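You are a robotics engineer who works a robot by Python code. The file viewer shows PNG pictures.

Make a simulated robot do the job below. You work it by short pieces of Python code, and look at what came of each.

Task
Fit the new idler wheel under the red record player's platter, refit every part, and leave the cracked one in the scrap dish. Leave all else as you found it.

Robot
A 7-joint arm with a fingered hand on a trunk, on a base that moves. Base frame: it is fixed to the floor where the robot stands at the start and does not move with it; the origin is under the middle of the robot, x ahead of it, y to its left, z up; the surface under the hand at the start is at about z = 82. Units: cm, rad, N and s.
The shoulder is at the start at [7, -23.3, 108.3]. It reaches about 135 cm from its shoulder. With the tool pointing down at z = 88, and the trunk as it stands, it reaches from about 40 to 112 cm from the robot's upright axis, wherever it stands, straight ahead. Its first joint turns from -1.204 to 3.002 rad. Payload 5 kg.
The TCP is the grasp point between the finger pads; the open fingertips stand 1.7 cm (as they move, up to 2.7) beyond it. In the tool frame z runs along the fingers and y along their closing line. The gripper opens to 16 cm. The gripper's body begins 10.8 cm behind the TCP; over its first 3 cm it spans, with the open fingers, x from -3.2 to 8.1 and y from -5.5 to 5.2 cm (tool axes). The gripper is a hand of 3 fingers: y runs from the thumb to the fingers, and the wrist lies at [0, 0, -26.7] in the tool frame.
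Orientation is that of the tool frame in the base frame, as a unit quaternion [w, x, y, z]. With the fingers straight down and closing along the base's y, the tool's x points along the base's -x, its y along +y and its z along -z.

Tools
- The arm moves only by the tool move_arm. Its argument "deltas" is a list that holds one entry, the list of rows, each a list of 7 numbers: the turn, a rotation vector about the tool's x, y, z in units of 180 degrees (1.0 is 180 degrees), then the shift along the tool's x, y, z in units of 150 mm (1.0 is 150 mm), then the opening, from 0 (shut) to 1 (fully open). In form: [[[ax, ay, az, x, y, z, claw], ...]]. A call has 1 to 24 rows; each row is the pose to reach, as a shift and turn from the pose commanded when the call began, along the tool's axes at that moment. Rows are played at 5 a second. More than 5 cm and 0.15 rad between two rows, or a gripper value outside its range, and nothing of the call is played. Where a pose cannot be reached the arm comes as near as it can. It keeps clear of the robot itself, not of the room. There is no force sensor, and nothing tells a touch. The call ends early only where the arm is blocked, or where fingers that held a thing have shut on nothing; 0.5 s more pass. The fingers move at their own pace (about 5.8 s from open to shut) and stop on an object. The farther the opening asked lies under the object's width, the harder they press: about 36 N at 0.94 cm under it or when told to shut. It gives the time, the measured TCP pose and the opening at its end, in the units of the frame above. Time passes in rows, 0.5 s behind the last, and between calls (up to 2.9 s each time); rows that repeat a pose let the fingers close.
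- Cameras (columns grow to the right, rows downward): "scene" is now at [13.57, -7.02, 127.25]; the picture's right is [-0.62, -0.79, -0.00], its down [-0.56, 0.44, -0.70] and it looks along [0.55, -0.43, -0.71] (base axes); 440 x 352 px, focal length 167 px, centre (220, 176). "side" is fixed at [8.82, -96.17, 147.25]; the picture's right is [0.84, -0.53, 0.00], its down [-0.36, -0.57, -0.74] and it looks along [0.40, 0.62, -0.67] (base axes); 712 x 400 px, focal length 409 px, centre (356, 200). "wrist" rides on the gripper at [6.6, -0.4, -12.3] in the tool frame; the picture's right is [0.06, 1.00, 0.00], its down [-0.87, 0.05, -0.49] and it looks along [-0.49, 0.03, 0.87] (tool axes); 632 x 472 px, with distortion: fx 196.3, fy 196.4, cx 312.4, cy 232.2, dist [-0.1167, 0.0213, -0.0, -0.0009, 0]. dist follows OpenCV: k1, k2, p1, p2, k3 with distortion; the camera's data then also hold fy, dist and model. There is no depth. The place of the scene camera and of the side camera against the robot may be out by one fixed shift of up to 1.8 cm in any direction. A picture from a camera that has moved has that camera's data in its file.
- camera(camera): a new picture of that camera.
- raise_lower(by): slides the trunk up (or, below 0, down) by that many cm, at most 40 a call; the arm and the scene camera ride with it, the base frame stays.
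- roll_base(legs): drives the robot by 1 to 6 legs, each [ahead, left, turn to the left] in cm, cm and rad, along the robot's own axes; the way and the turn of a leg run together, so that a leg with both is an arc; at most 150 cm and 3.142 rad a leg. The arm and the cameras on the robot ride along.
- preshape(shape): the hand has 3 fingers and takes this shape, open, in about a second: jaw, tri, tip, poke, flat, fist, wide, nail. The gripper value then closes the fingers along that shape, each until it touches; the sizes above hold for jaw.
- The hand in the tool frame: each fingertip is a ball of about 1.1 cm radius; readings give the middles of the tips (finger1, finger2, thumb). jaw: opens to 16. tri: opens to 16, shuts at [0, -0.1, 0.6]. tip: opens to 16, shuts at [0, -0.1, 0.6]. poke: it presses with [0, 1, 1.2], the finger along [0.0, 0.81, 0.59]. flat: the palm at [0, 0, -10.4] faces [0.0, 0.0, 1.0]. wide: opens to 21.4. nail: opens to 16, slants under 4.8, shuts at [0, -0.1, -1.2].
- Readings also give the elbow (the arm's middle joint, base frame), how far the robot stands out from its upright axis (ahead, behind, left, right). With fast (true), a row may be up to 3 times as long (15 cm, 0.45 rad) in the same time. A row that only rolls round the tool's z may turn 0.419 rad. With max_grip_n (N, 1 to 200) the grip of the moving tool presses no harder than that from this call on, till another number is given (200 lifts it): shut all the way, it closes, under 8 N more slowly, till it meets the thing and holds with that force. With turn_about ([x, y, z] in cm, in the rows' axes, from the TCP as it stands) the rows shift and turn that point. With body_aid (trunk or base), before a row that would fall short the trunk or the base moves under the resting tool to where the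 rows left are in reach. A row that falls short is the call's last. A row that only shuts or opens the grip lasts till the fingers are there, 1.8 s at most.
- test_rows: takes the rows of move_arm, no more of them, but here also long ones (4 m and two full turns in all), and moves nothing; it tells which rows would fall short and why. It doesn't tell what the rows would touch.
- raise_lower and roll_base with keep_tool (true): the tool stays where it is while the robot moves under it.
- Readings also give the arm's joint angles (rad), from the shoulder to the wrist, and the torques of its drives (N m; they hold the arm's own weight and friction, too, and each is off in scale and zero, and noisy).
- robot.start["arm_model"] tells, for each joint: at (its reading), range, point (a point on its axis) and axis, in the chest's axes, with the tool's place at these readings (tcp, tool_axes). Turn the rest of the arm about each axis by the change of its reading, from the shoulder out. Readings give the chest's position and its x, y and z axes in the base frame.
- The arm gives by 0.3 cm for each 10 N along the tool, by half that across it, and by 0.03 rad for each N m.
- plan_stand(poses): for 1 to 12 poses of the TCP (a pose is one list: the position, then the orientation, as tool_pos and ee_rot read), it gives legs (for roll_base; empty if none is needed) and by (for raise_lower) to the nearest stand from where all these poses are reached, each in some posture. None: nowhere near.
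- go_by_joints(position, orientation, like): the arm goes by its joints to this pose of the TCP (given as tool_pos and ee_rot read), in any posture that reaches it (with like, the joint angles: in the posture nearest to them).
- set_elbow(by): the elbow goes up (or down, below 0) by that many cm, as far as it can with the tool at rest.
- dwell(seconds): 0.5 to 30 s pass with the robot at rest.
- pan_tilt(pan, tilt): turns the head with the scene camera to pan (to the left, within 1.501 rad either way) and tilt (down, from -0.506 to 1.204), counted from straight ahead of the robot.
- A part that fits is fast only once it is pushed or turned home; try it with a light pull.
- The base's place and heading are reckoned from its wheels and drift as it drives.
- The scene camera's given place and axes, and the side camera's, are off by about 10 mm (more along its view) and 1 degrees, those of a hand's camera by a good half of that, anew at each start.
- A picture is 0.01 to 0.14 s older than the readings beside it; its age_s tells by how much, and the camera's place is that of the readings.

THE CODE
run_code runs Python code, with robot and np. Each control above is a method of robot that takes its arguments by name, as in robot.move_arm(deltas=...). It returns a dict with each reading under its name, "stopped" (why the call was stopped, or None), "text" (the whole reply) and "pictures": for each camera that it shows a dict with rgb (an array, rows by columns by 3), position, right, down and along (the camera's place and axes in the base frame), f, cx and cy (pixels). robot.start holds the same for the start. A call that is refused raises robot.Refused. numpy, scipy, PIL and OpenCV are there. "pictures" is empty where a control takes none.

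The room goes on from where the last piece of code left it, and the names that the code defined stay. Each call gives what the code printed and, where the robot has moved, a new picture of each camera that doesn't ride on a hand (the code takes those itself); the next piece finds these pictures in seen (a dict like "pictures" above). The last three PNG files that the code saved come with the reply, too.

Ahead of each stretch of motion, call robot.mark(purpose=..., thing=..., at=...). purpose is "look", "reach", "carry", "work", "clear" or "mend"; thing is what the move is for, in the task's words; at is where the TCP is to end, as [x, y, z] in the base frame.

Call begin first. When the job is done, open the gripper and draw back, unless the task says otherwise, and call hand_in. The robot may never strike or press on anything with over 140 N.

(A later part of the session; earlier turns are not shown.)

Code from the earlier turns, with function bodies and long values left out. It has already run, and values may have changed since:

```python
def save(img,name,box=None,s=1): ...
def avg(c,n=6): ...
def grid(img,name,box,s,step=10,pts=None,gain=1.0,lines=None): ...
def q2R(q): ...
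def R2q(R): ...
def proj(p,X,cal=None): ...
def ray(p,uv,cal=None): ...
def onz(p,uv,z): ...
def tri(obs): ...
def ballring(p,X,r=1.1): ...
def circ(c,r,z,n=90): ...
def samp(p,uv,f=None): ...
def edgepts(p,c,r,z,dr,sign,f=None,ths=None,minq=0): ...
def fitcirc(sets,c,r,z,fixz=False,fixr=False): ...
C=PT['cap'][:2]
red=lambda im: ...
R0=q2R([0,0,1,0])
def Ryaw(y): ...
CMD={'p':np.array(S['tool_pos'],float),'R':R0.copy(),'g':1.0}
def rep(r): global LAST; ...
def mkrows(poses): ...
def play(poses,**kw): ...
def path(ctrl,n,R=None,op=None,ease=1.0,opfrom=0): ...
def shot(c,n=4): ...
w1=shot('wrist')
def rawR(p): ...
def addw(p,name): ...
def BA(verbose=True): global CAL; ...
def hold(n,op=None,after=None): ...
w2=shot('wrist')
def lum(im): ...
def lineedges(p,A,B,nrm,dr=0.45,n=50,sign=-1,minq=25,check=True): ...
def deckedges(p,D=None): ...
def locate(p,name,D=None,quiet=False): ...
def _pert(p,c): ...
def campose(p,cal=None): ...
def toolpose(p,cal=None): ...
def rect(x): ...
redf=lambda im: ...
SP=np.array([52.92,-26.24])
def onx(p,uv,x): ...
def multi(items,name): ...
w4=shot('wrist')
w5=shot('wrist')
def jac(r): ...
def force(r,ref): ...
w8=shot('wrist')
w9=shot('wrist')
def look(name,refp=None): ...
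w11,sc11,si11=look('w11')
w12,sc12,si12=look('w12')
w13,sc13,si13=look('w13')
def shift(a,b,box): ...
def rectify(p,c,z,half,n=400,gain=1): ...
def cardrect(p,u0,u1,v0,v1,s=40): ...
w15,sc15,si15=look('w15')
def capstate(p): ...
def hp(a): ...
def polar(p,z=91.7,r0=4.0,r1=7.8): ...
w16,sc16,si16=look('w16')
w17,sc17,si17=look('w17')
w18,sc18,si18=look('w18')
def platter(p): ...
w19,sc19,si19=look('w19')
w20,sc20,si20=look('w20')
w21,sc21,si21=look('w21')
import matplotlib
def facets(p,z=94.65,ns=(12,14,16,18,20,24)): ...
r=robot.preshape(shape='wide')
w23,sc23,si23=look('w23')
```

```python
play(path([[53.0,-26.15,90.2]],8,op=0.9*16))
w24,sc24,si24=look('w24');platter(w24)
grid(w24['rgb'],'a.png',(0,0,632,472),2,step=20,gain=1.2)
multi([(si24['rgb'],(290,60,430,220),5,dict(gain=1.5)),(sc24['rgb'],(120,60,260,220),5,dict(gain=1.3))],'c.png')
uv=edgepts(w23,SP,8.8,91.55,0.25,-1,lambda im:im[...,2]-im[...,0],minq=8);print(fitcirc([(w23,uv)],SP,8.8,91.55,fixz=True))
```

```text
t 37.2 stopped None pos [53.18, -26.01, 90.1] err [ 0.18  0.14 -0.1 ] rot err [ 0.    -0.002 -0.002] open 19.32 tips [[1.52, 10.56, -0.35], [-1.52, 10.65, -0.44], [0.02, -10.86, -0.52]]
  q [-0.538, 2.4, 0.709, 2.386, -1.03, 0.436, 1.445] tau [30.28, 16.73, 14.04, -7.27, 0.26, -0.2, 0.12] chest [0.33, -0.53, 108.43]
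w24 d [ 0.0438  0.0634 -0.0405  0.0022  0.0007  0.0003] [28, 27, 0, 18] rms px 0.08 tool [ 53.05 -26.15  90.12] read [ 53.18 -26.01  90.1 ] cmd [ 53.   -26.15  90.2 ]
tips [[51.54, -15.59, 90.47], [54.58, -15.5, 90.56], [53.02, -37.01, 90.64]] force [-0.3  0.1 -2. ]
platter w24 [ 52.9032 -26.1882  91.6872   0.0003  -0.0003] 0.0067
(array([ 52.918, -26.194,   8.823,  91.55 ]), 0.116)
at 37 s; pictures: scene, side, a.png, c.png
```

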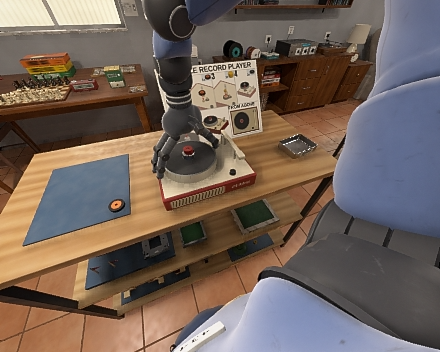

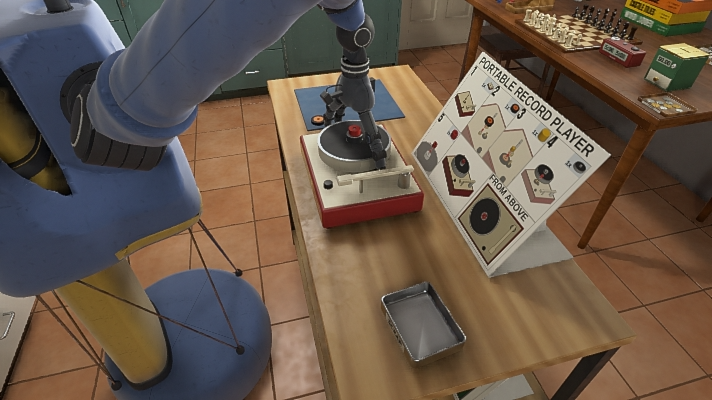

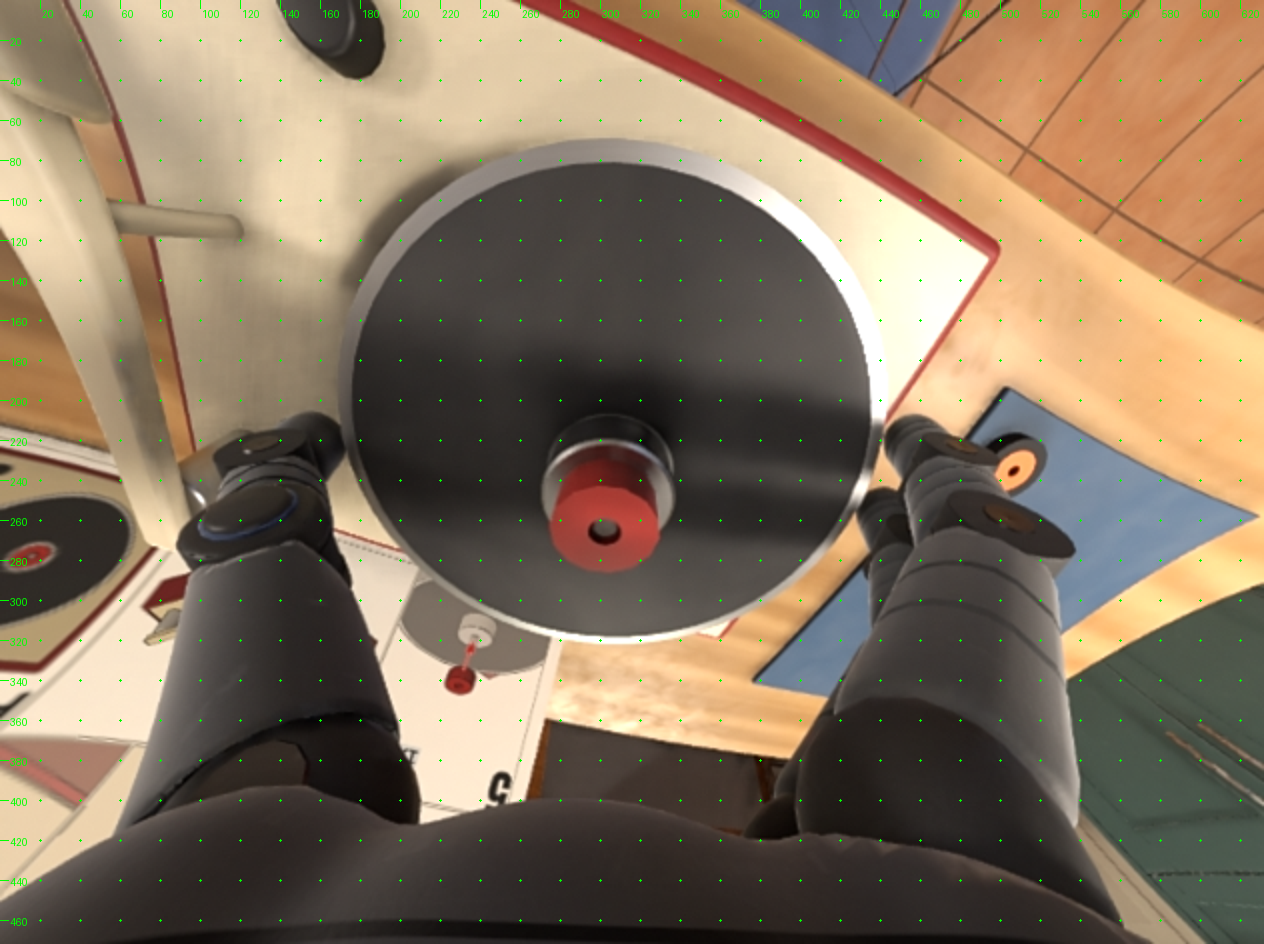

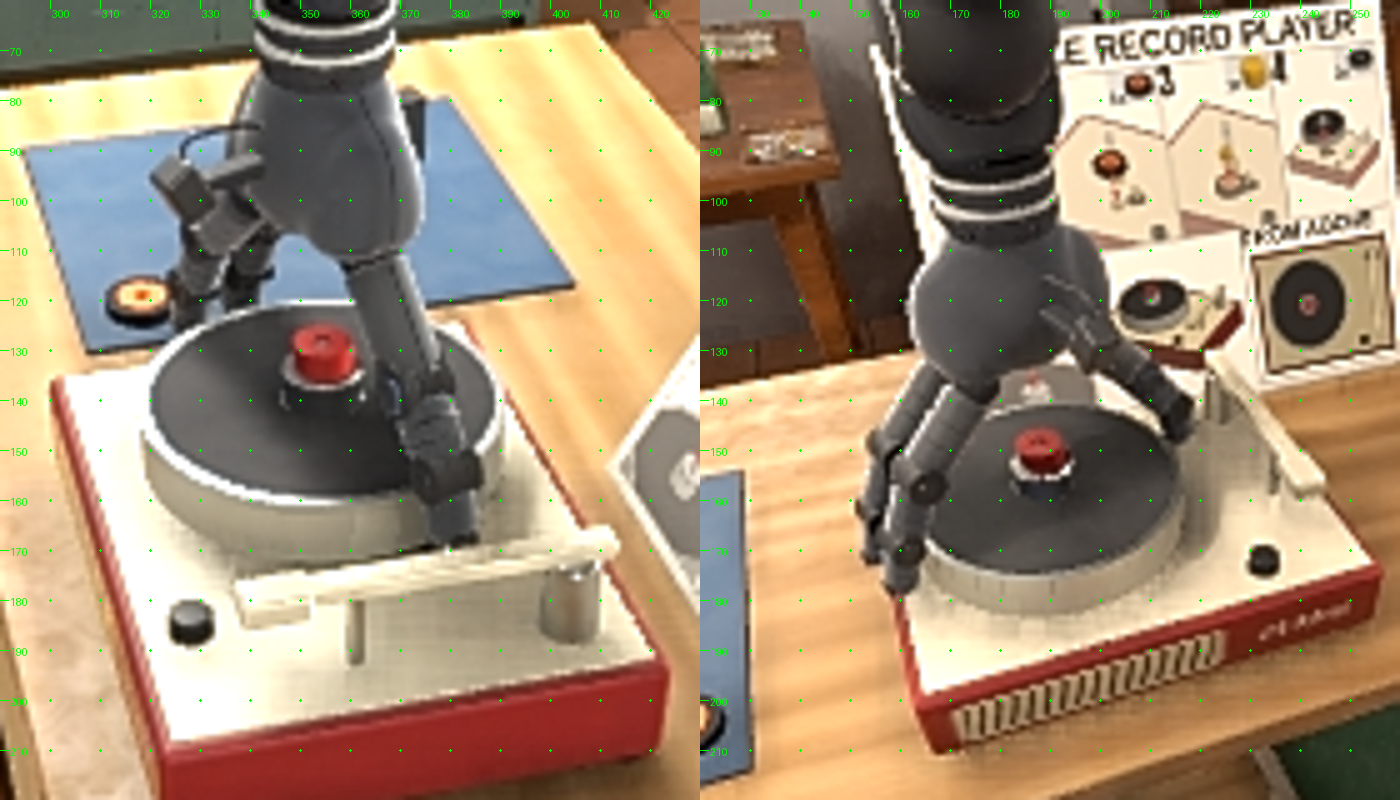

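```python
play([(np.array([52.87,-26.19,90.0]),R0,0.0)]*4)
w25,sc25,si25=look('w25');platter(w25);capstate(w25)
robot.mark(purpose='work',thing='platter: lift it to push the red cap off its stud',at=[52.87,-26.19,91.3])
play(path([[52.87,-26.19,91.3]],3,ease=0))
w26,sc26,si26=look('w26');platter(w26)
try: capstate(w26)
except Exception as e: print(e)
multi([(p['rgb'],(140,140,470,330),2.4,dict(gain=1.4,step=20)) for p in (w25,w26)],'a.png')
multi([(p['rgb'],(300,100,430,240),5) for p in (si25,si26)],'b.png')
```

```text
t 38.5 stopped None pos [52.94, -26.21, 90.07] err [ 0.07 -0.02  0.07] rot err [ 0.004 -0.004 -0.002] open 17.89 tips [[1.53, 9.49, 0.28], [-1.56, 9.54, 0.29], [-0.12, -9.88, 0.11]]
  q [-0.538, 2.395, 0.707, 2.391, -1.028, 0.431, 1.445] tau [30.15, 16.99, 12.81, -6.09, -0.27, 0.08, -0.01] chest [0.31, -0.51, 108.43]
w25 d [-0.0516  0.0752  0.0141  0.0013  0.0008  0.0015] [29, 27, 1, 17] rms px 0.07 tool [ 52.87 -26.2   89.99] read [ 52.94 -26.21  90.07] cmd [ 52.87 -26.19  90.  ]
tips [[51.34, -16.71, 89.72], [54.43, -16.66, 89.71], [52.99, -36.08, 89.87]] force [-1.6 -1.4 -3.2]
platter w25 [ 52.8971 -26.1851  91.6788  -0.0007   0.0001] 0.0058
w25 [ 52.905 -26.197   0.413  94.65 ] [ 52.934 -26.201   0.278  94.45 ] [-0.029  0.004] [ 52.9   -26.185   8.27   91.681]
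t 39.5 stopped None pos [52.98, -26.07, 91.12] err [ 0.11  0.12 -0.18] rot err [-0.006  0.    -0.002] open 16.65 tips [[1.53, 9.49, 0.28], [-1.48, 9.52, 0.34], [0.02, -9.6, 0.14]]
  q [-0.518, 2.403, 0.71, 2.386, -1.038, 0.454, 1.443] tau [32.49, 17.4, 13.86, -5.63, -0.54, 1.29, 0.03] chest [0.37, -0.43, 108.32]
w26 d [ 0.0453  0.0482 -0.0744  0.0024  0.0006  0.0015] [31, 27, 0, 18] rms px 0.07 tool [ 52.96 -26.28  91.04] read [ 52.98 -26.07  91.12] cmd [ 52.87 -26.19  91.3 ]
tips [[51.44, -16.79, 90.69], [54.45, -16.76, 90.63], [52.93, -35.88, 90.98]] force [-6.2 -1.6  4. ]
platter w26 [ 52.8833 -26.2281  91.7167   0.0011  -0.0155] 0.0061
w26 [ 52.909 -26.207   0.415  94.65 ] [ 52.938 -26.214   0.282  94.45 ] [-0.029  0.007] [ 52.879 -26.155   8.27   91.724]
at 39 s; pictures: scene, side, a.png, b.png
```

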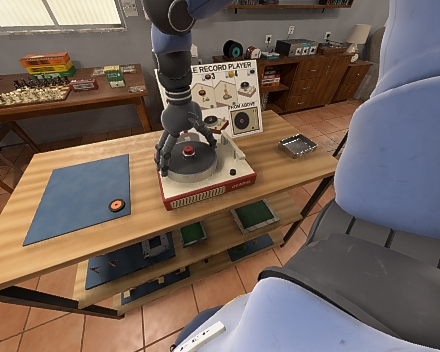

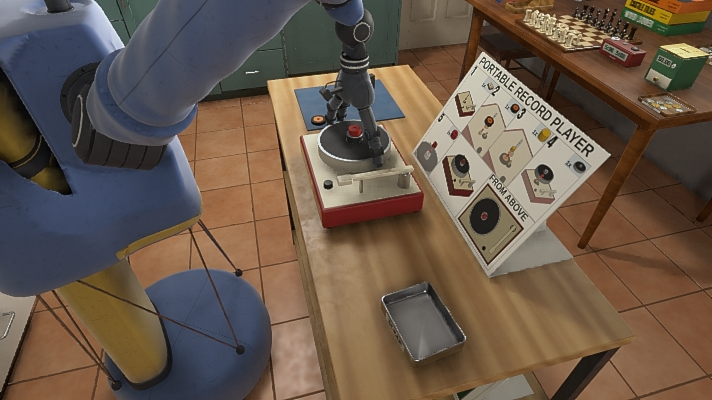

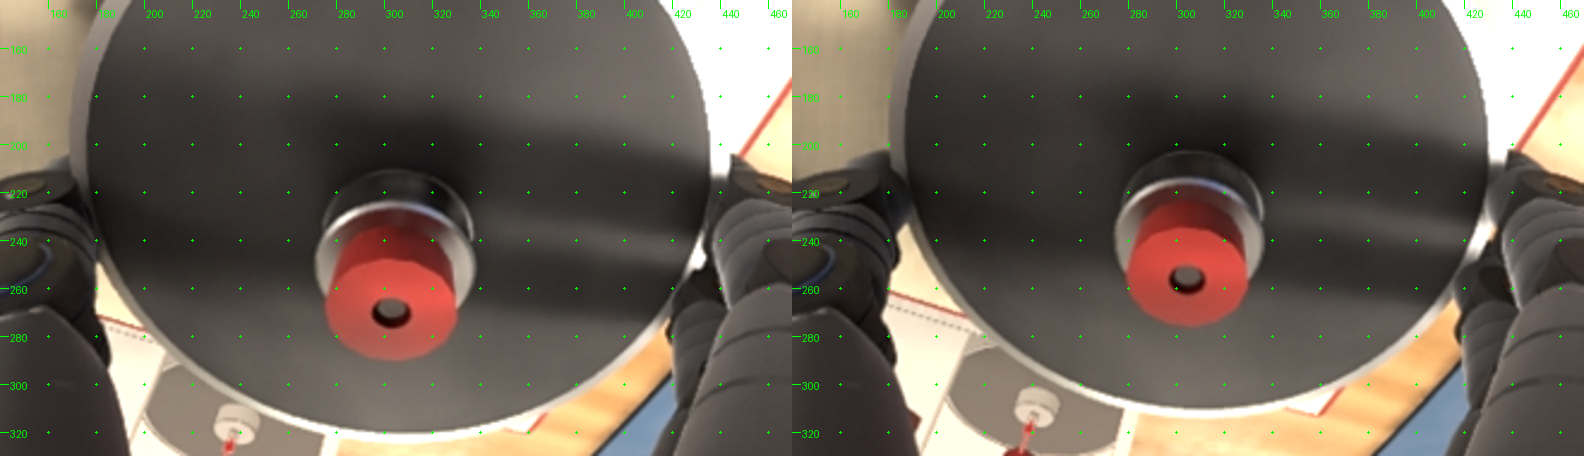

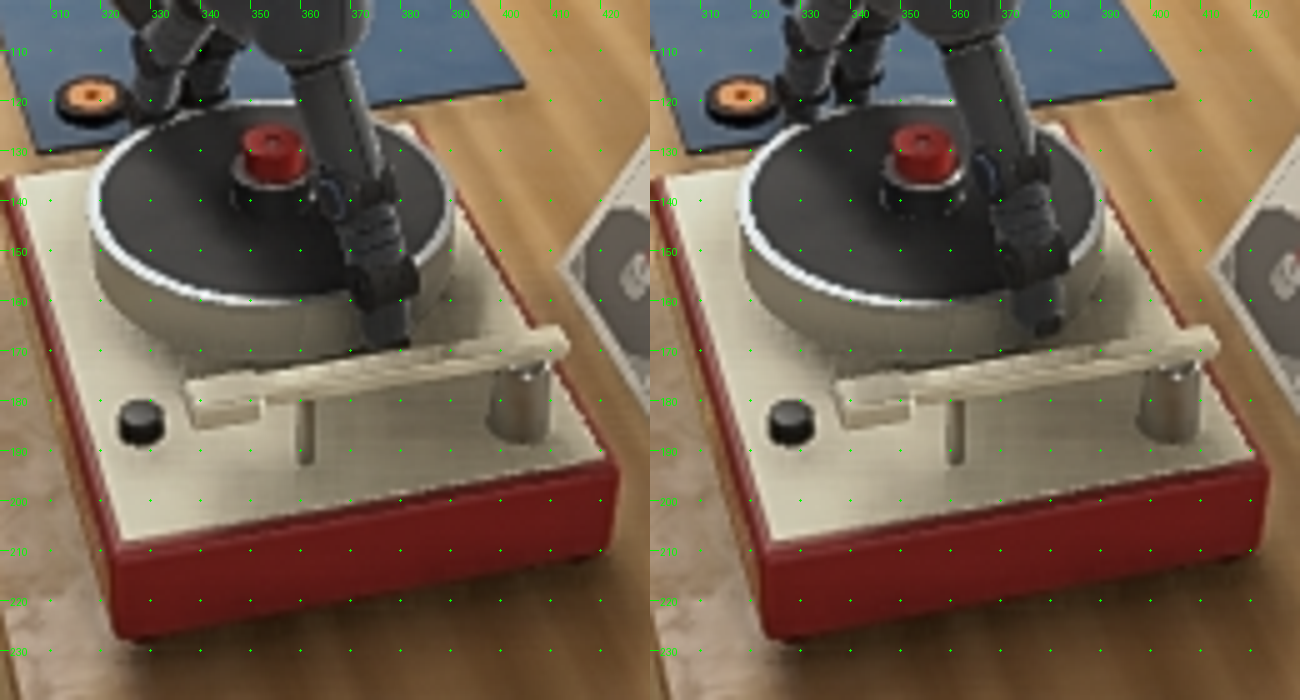

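```python
robot.mark(purpose='mend',thing='platter: seat the grip low on the rim',at=[52.87,-26.19,89.9])
a=hold(1,16*18.2/21.4)+path([[52.85,-26.19,89.9]],3,op=16*18.2/21.4)
play(a+hold(1,None,a)+hold(6,0,a))
w27,sc27,si27=look('w27');platter(w27);capstate(w27)
multi([(p['rgb'],(140,140,470,330),2.4,dict(gain=1.4,step=20)) for p in (w25,w27)],'a.png')
```

```text
t 42.9 stopped None pos [53.01, -26.23, 89.91] err [ 0.16 -0.04  0.01] rot err [-0.004 -0.002  0.   ] open 17.53 tips [[1.54, 9.62, 0.29], [-1.43, 9.63, 0.2], [0.03, -9.64, 0.12]]
  q [-0.536, 2.402, 0.702, 2.391, -1.026, 0.431, 1.445] tau [29.96, 18.04, 12.13, -5.95, -0.24, 0.06, -0.02] chest [0.4, -0.45, 108.39]
w27 d [ 0.0706  0.0576 -0.0565  0.0009  0.0003  0.0006] [29, 27, 0, 16] rms px 0.06 tool [ 52.85 -26.29  89.93] read [ 53.01 -26.23  89.91] cmd [ 52.85 -26.19  89.9 ]
tips [[51.32, -16.67, 89.62], [54.29, -16.66, 89.71], [52.82, -35.93, 89.84]] force [-1.5 -1.4 -4.4]
platter w27 [ 52.8659 -26.2286  91.6876  -0.002   -0.0022] 0.0057
w27 [ 52.911 -26.228   0.416  94.65 ] [ 52.937 -26.236   0.281  94.45 ] [-0.026  0.008] [ 52.872 -26.213   8.27   91.698]
at 43 s; pictures: scene, side, a.png
```

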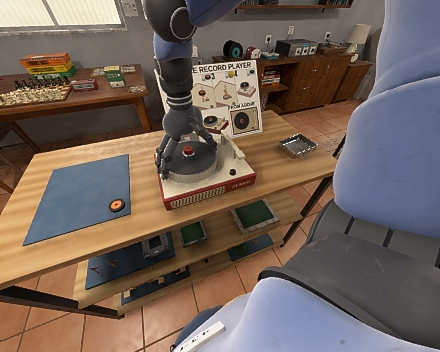

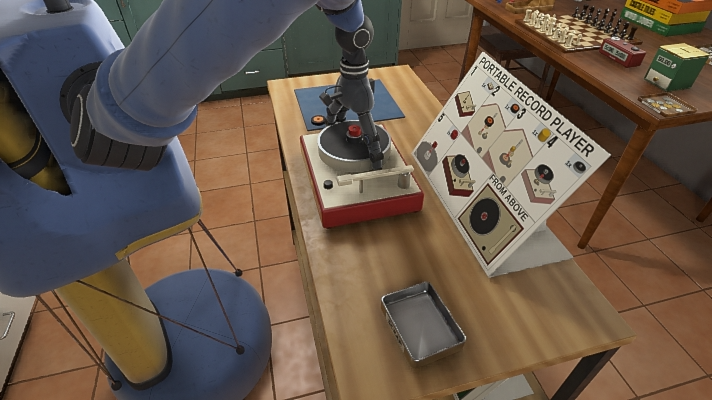

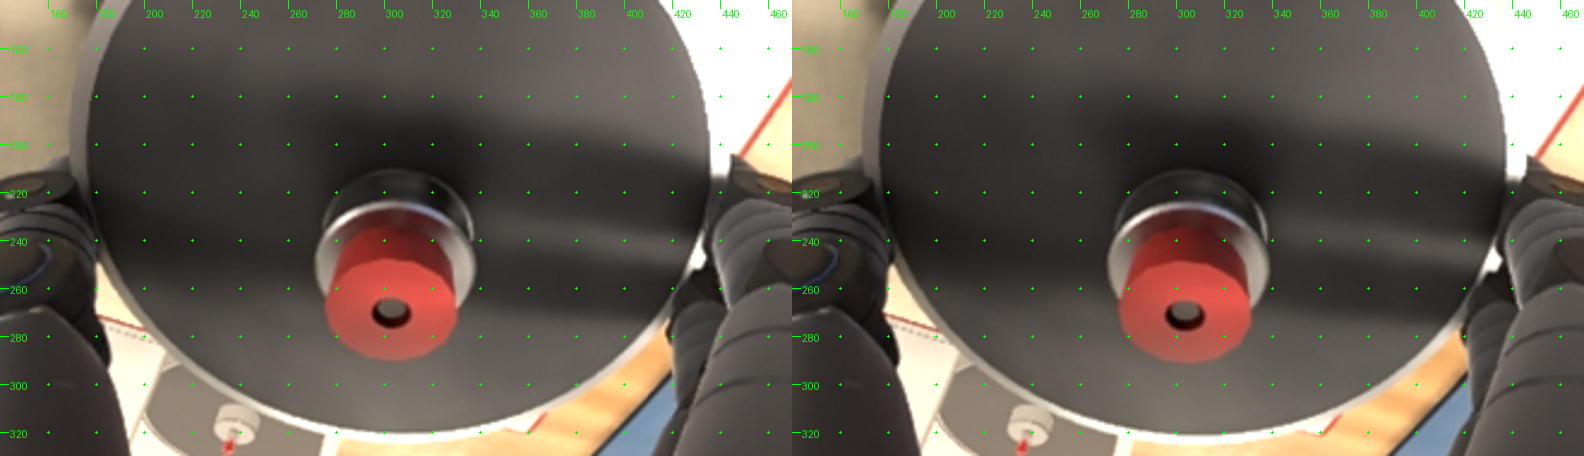

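```python
robot.mark(purpose='work',thing='platter: lift it to push the red cap off its stud',at=[52.87,-26.22,91.5])
play([(np.array([52.87,-26.22,90.8]),R0,0.0)])
w28,sc28,si28=look('w28');platter(w28);capstate(w28)
multi([(p['rgb'],(140,140,470,330),2.4,dict(gain=1.4,step=20)) for p in (w27,w28)],'a.png')
```

```text
t 43.6 stopped None pos [53.11, -26.25, 90.36] err [ 0.24 -0.03 -0.44] rot err [-0.016  0.002 -0.002] open 17.24 tips [[1.54, 9.62, 0.29], [-1.43, 9.56, 0.28], [0.04, -9.73, 0.2]]
  q [-0.527, 2.414, 0.705, 2.388, -1.033, 0.443, 1.449] tau [36.13, 16.91, 14.92, -6.35, -1.43, 0.79, -0.06] chest [0.44, -0.43, 108.46]
w28 d [ 0.0502  0.0793 -0.082   0.0024  0.0004  0.0011] [30, 27, 0, 17] rms px 0.06 tool [ 52.97 -26.24  90.42] read [ 53.11 -26.25  90.36] cmd [ 52.87 -26.22  90.8 ]
tips [[51.44, -16.63, 89.98], [54.41, -16.69, 89.99], [52.92, -35.97, 90.38]] force [-5.  -4.3  8.6]
platter w28 [ 52.9    -26.2376  91.7226   0.0021  -0.0178] 0.0059
w28 [ 52.909 -26.228   0.416  94.65 ] [ 52.932 -26.23    0.282  94.45 ] [-0.023  0.002] [ 52.891 -26.15    8.27   91.726]
at 44 s; pictures: scene, side, a.png
```

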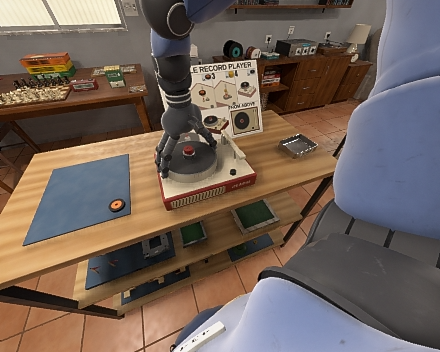

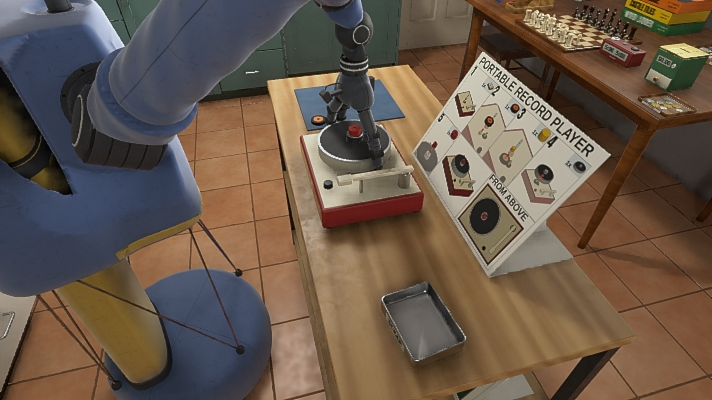

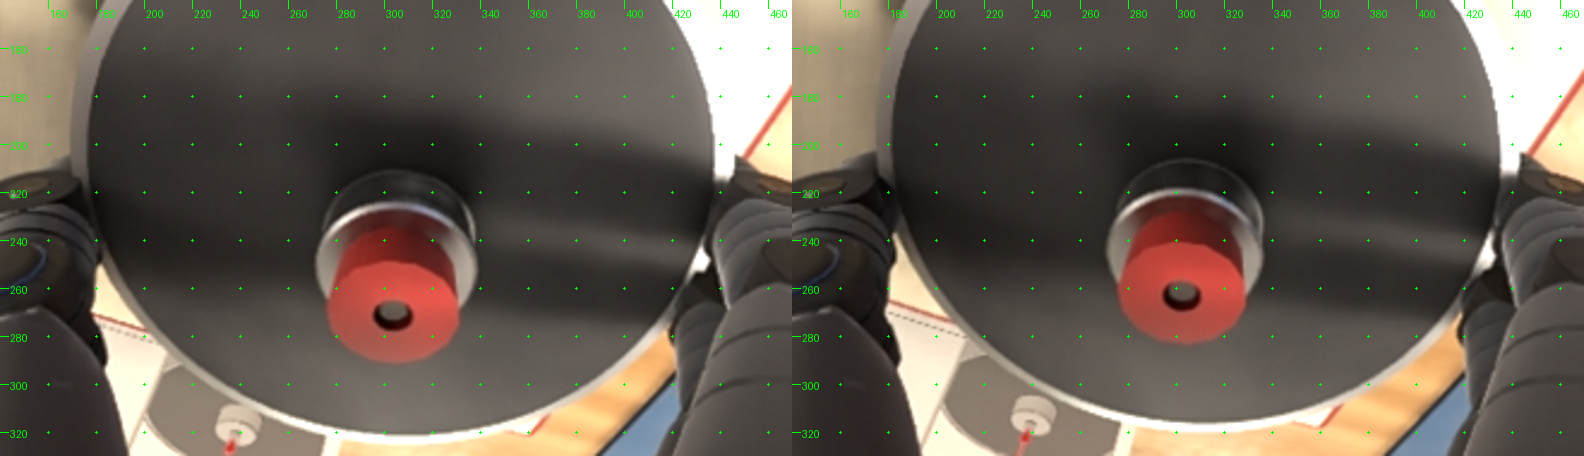

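```python
robot.mark(purpose='mend',thing='platter: get the full squeeze on the rim',at=[52.87,-26.19,89.7])
g=18.3/21.4
a=hold(1,16*g)+[(np.array([52.88,-26.15,90.5]),R0,g)]*2
a+=[(np.array([52.88,-26.15,z]),R0,0.0) for z in np.linspace(90.4,89.7,16)]
play(a)
w29,sc29,si29=look('w29');platter(w29);capstate(w29)
multi([(p['rgb'],(80,160,240,330),4.5,dict(gain=1.8,step=20)) for p in (w27,w29)],'a.png')
multi([(p['rgb'],(390,160,550,330),4.5,dict(gain=1.8,step=20)) for p in (w27,w29)],'b.png')
```

```text
t 48.1 stopped None pos [53.12, -26.22, 90.43] err [ 0.24 -0.07  0.73] rot err [-0.004 -0.004 -0.002] open 17.11 tips [[1.46, 9.5, 0.3], [-1.43, 9.56, 0.28], [0.0, -9.78, 0.05]]
  q [-0.531, 2.405, 0.702, 2.386, -1.026, 0.436, 1.445] tau [20.26, 17.02, 8.48, -4.4, 1.57, -0.2, 0.06] chest [0.2, -0.47, 108.26]
w29 d [ 0.0932  0.0743  0.0271  0.0016 -0.      0.0018] [29, 27, 0, 17] rms px 0.07 tool [ 52.95 -26.22  90.33] read [ 53.12 -26.22  90.43] cmd [ 52.88 -26.15  89.7 ]
tips [[51.5, -16.72, 89.98], [54.39, -16.66, 90.01], [52.95, -36.0, 90.33]] force [  0.7   3.5 -22. ]
platter w29 [ 52.8769 -26.2147  91.6853   0.0015  -0.0005] 0.0063
w29 [ 52.91  -26.214   0.413  94.65 ] [ 52.941 -26.216   0.282  94.45 ] [-0.031  0.002] [ 52.871 -26.213   8.27   91.681]
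at 48 s; pictures: scene, side, a.png, b.png
```

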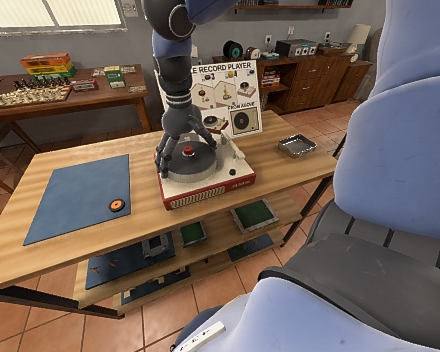

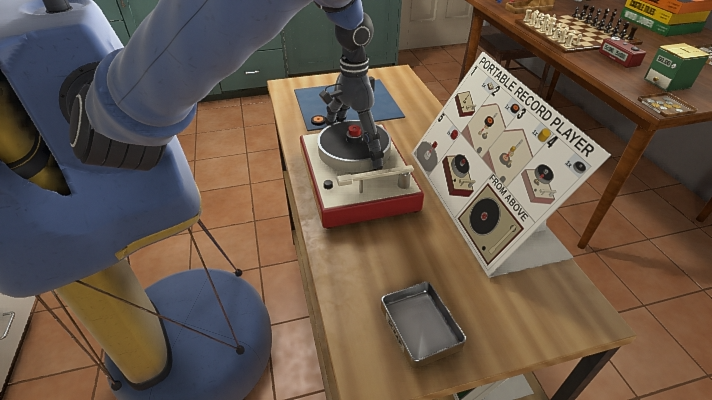

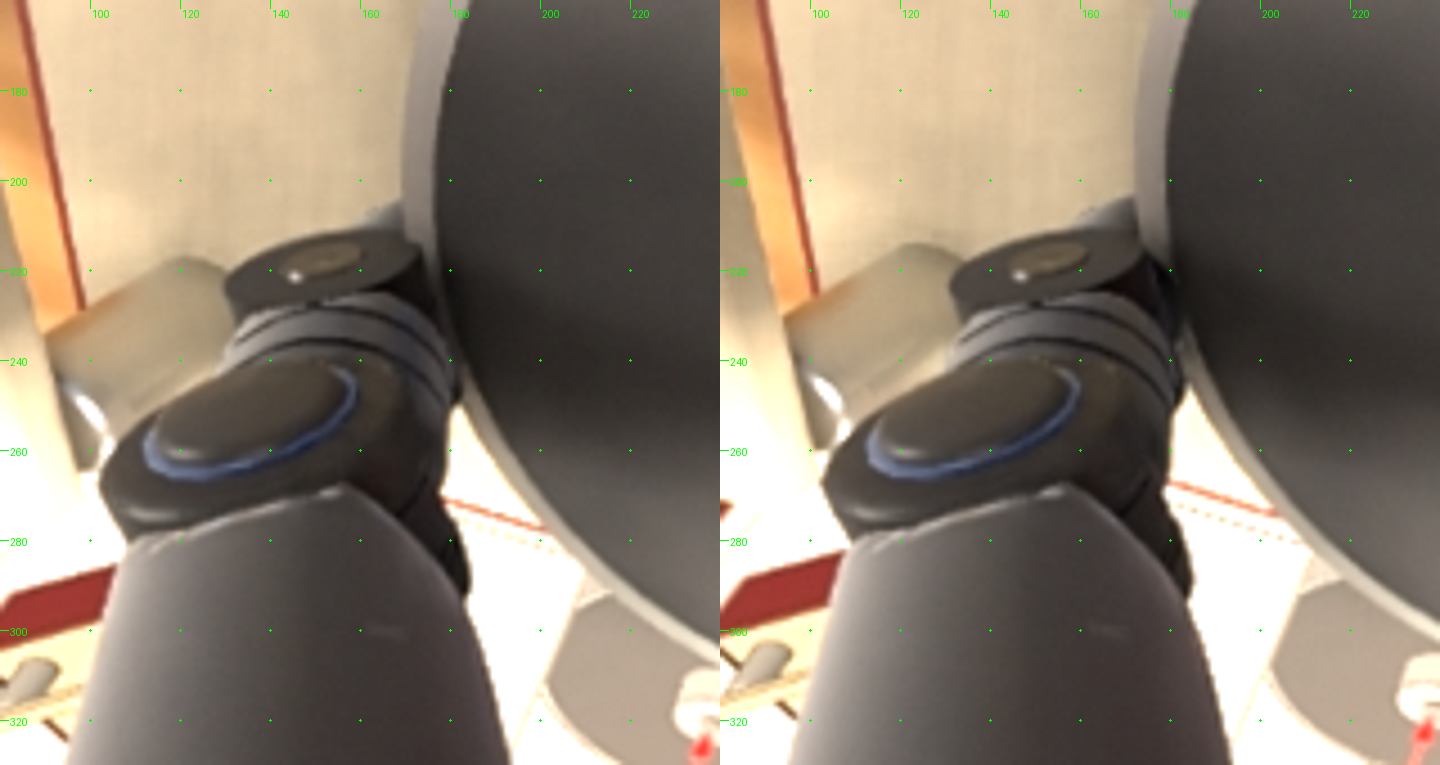

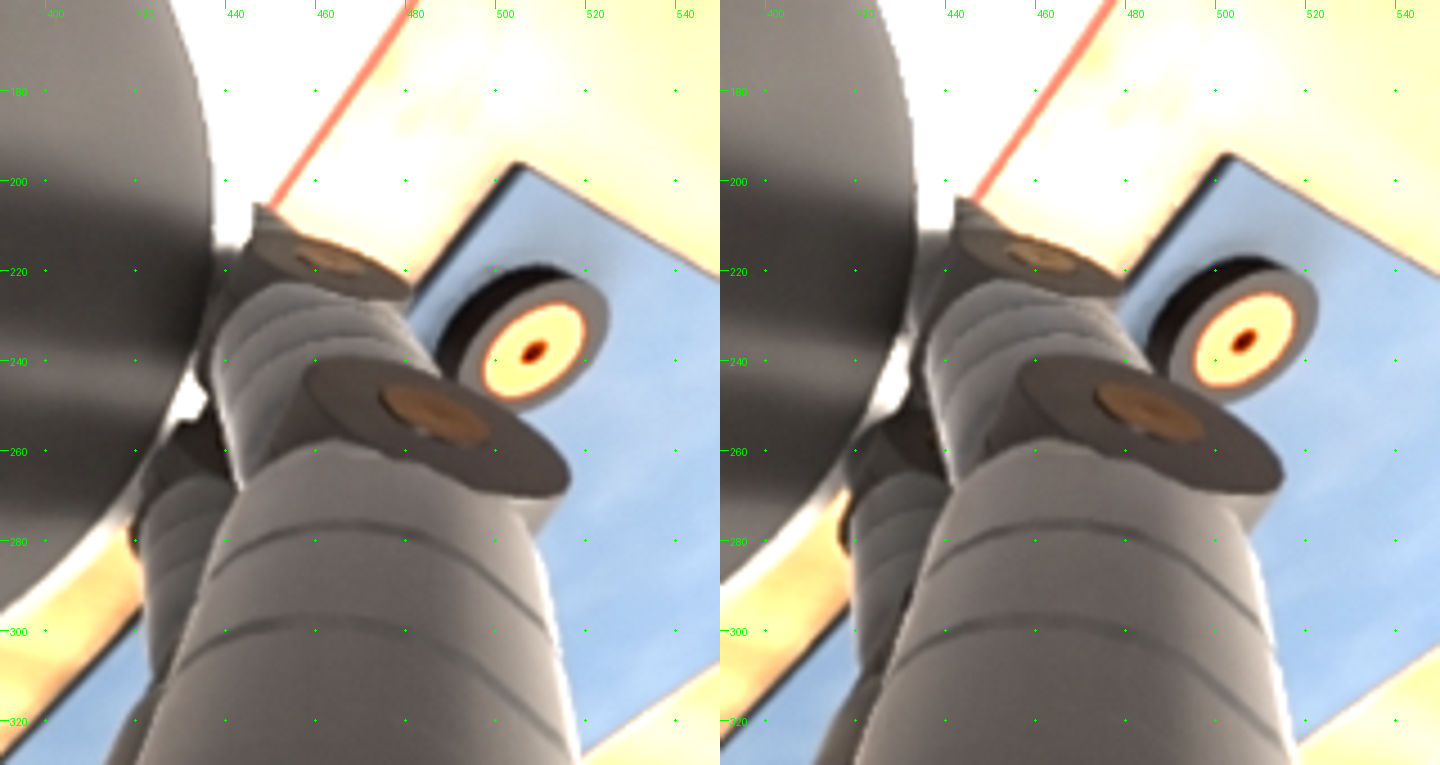

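```python
robot.mark(purpose='work',thing='platter: lift it to push the red cap off its stud',at=[52.9,-26.2,92.0])
play([(np.array([52.9,-26.2,z]),R0,0.0) for z in (90.5,91.3)])
w30,sc30,si30=look('w30');platter(w30);capstate(w30)
multi([(p['rgb'],(140,140,470,330),2.4,dict(gain=1.4,step=20)) for p in (w29,w30)],'a.png')
```

```text
t 48.9 stopped None pos [53.21, -26.0, 90.98] err [ 0.31  0.2  -0.32] rot err [-0.016  0.    -0.004] open 16.87 tips [[1.5, 9.3, 0.41], [-1.48, 9.4, 0.37], [0.02, -9.7, 0.21]]
  q [-0.524, 2.409, 0.717, 2.384, -1.044, 0.454, 1.447] tau [33.51, 16.24, 14.87, -7.29, -0.23, 0.98, 0.08] chest [0.47, -0.38, 108.27]
w30 d [-0.0427  0.0534 -0.0046  0.0011  0.0007  0.003 ] [30, 26, 0, 18] rms px 0.06 tool [ 53.03 -26.14  90.96] read [ 53.21 -26.    90.98] cmd [ 52.9 -26.2  91.3]
tips [[51.54, -16.84, 90.41], [54.52, -16.74, 90.44], [53.01, -35.84, 90.89]] force [-4.8 -0.9  6.6]
platter w30 [ 52.899  -26.227   91.7089   0.0012  -0.0176] 0.0068
w30 [ 52.91  -26.209   0.415  94.65 ] [ 52.937 -26.215   0.284  94.45 ] [-0.027  0.006] [ 52.894 -26.142   8.27   91.71 ]
at 49 s; pictures: scene, side, a.png
```

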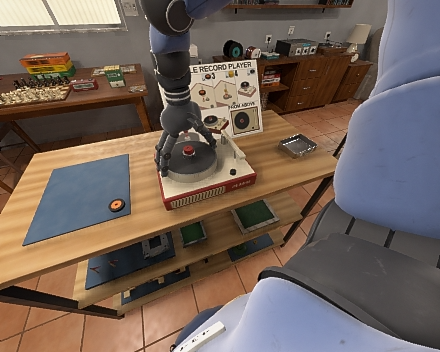

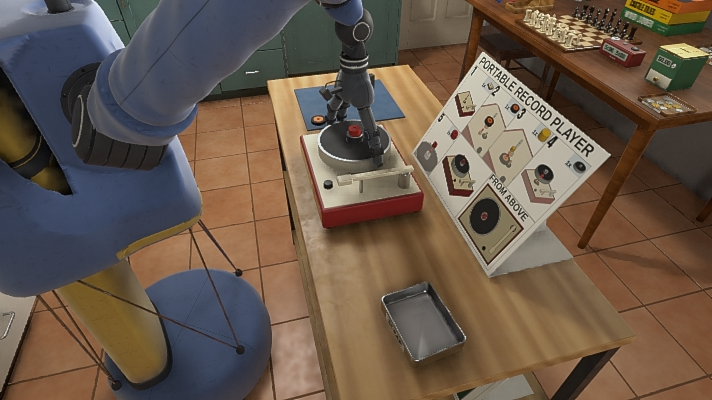

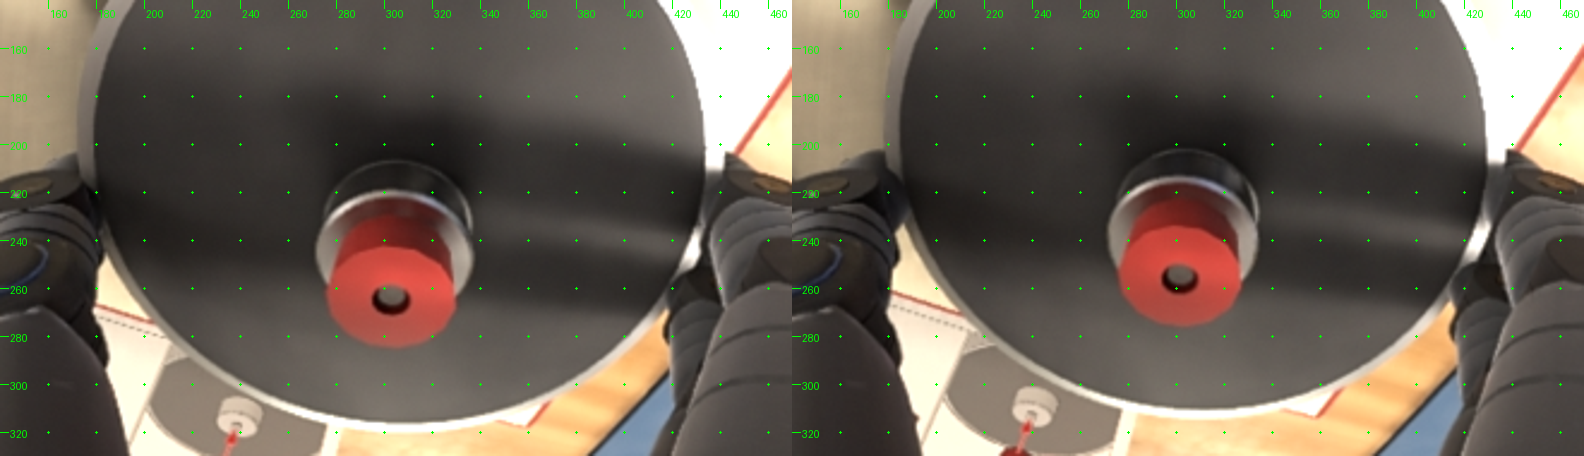

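```python
def totool(w,X):
    t,R=toolpose(w); return (np.array(X)-t)@R
def ontoolx(p,w,uv,x):
    t,R=toolpose(w); o,d=ray(p,uv); o=(o-t)@R; d=d[0]@R; return o+d*(x-o[0])/d[0]
X=tri([(w17,(400,210)),(sc17,(174,147.3))]);print('f1 joint',totool(w17,X),[ontoolx(w17,w17,(400,210),x).round(2) for x in (2.5,2.6,2.7)], w17['tips'][0])
print('th joint',[ontoolx(w17,w17,(214.5,219.3),x).round(2) for x in (1.2,1.3,1.4)],w17['tips'][2])
grid(w17['rgb'],'a.png',(235,195,375,280),11,step=5,gain=2.2)
grid(w21['rgb'],'b.png',(255,195,365,280),13,step=5,gain=2.2)
t,R=toolpose(w17);T=t+w17['tips']@R.T
grid(si17['rgb'],'c.png',(328,95,368,125),30,step=2,gain=1.8,lines=[ballring(si17,X,1.0) for X in T[:2]])
```

```text
f1 joint [ 2.60693267  5.27846979 -2.23872433] [array([ 2.5 ,  5.43, -1.86]), array([ 2.6 ,  5.3 , -2.12]), array([ 2.7 ,  5.17, -2.37])] [ 1.53  2.79 -1.16]
th joint [array([ 1.2 , -5.49, -2.05]), array([ 1.3 , -5.39, -2.24]), array([ 1.4 , -5.28, -2.43])] [-0.03 -3.02 -1.25]
at 49 s; pictures: a.png, b.png, c.png
```

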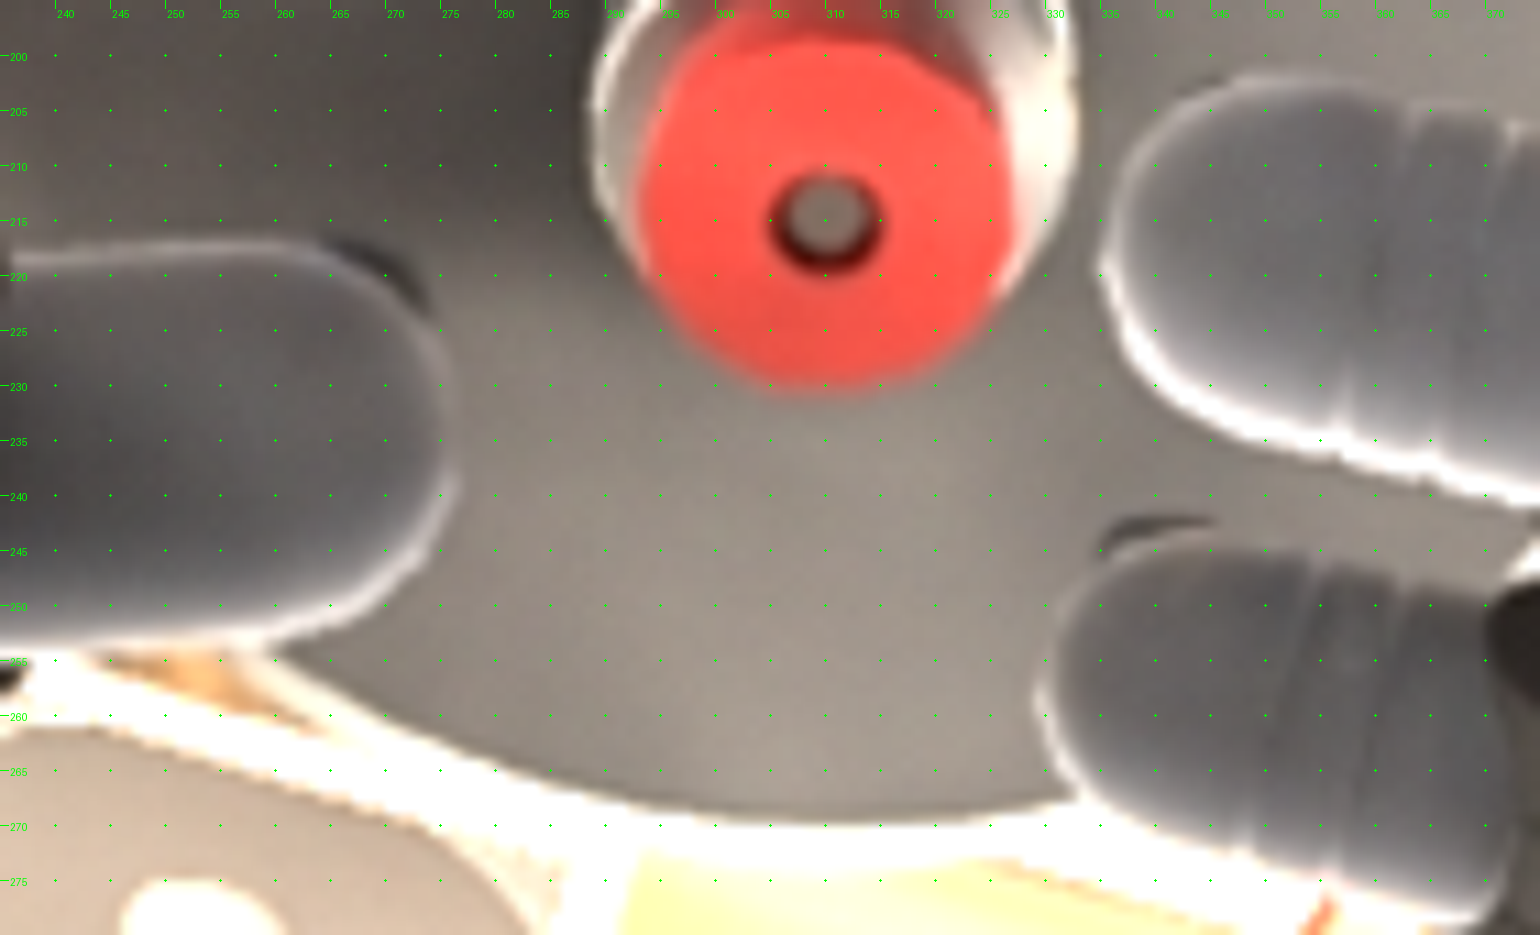

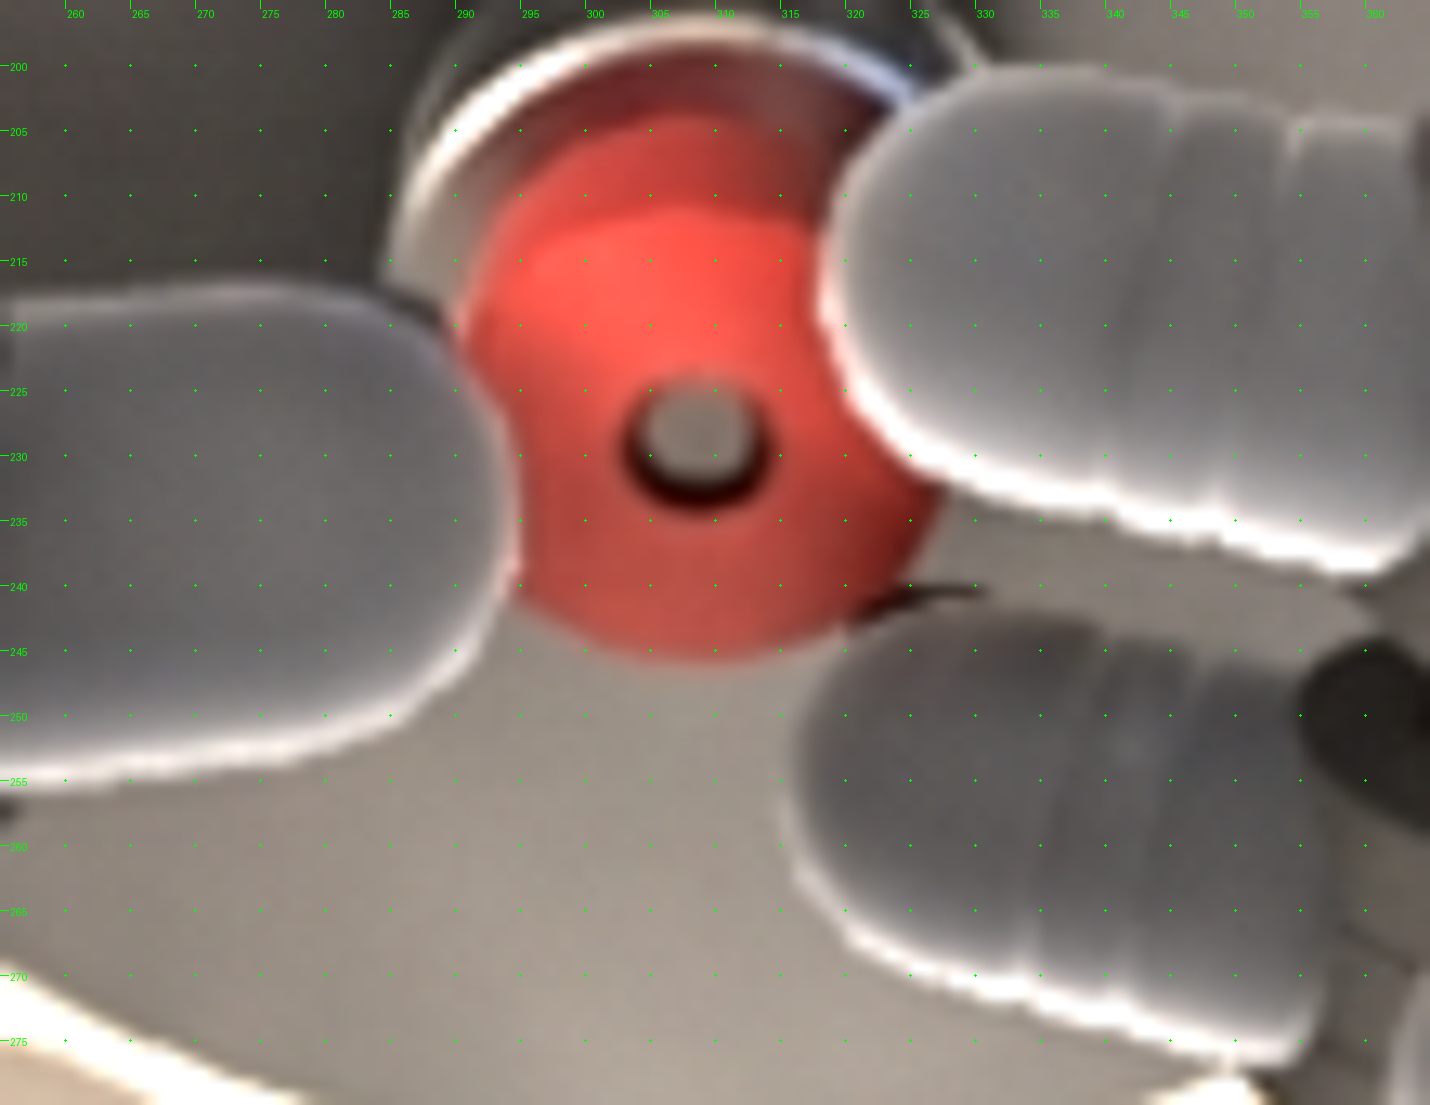

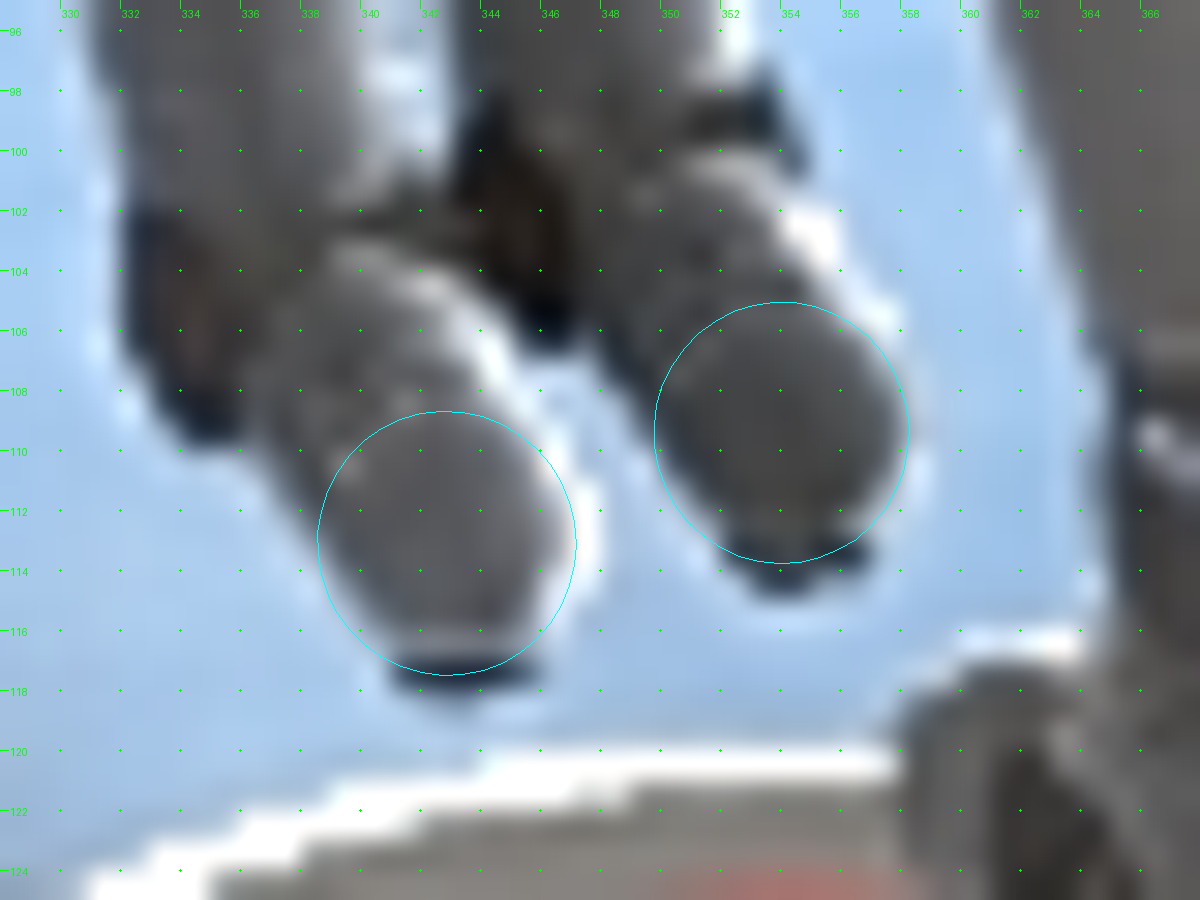

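```python
robot.mark(purpose='mend',thing='red cap: get the thumb nail under it',at=[52.95,-26.33,93.0])
a=hold(1,16*19/21.4)
play(a+path([[52.95,-26.3,95.2]],4,op=16*19/21.4))
r=robot.preshape(shape='nail');CMD['g']=1.0;rep(r)
a=hold(2,3.4)
play(a+path([[52.93,-26.33,93.25]],5,op=2.6))
w31,sc31,si31=look('w31');platter(w31);capstate(w31)
grid(w31['rgb'],'a.png',(220,170,400,300),6,step=20,gain=1.5)
```

```text
t 51.1 stopped None pos [52.97, -26.21, 95.17] err [ 0.02  0.09 -0.03] rot err [ 0.     0.    -0.002] open 19.01 tips [[1.53, 10.47, -0.28], [-1.44, 10.49, -0.3], [-0.05, -10.73, -0.52]]
  q [-0.452, 2.398, 0.726, 2.361, -1.066, 0.545, 1.419] tau [27.89, 19.13, 13.72, -9.59, 0.28, -0.17, 0.0] chest [0.37, -0.47, 108.39]
t 52.0 stopped None pos [52.97, -26.21, 95.15] err [ 0.02  0.09 -0.05] rot err [-0.002  0.    -0.002] open 16.01 tips [[1.43, 9.06, 0.64], [-1.49, 9.11, 0.61], [-0.03, -9.2, 0.42]]
  q [-0.452, 2.398, 0.726, 2.361, -1.066, 0.545, 1.419] tau [29.16, 19.37, 14.14, -8.88, 0.39, -0.23, 0.02] chest [0.38, -0.47, 108.39]
t 56.0 stopped None pos [53.01, -26.32, 93.15] err [ 0.08  0.01 -0.1 ] rot err [-0.002  0.    -0.002] open 2.54 tips [[1.52, 2.41, -1.16], [-1.51, 2.45, -1.22], [0.05, -2.52, -1.26]]
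  q [-0.482, 2.4, 0.714, 2.372, -1.049, 0.503, 1.428] tau [30.14, 18.12, 13.55, -8.08, 0.25, -0.15, -0.05] chest [0.39, -0.47, 108.39]
w31 d [ 0.02    0.0499 -0.1234  0.0024  0.0002  0.002 ] [36, 0, 3, 23] rms px 0.17 tool [ 52.94 -26.42  93.14] read [ 53.01 -26.32  93.15] cmd [ 52.93 -26.33  93.25]
tips [[51.42, -24.01, 94.3], [54.45, -23.97, 94.35], [52.89, -28.94, 94.4]] force [-0.3 -0.  -1.3]
platter w31 [ 52.8748 -26.2247  91.7047  -0.0013  -0.001 ] 0.0056
w31 [ 52.919 -26.232   0.416  94.65 ] [ 52.973 -26.232   0.283  94.45 ] [-0.054  0.   ] [ 52.879 -26.223   8.27   91.708]
at 56 s; pictures: scene, side, a.png
```

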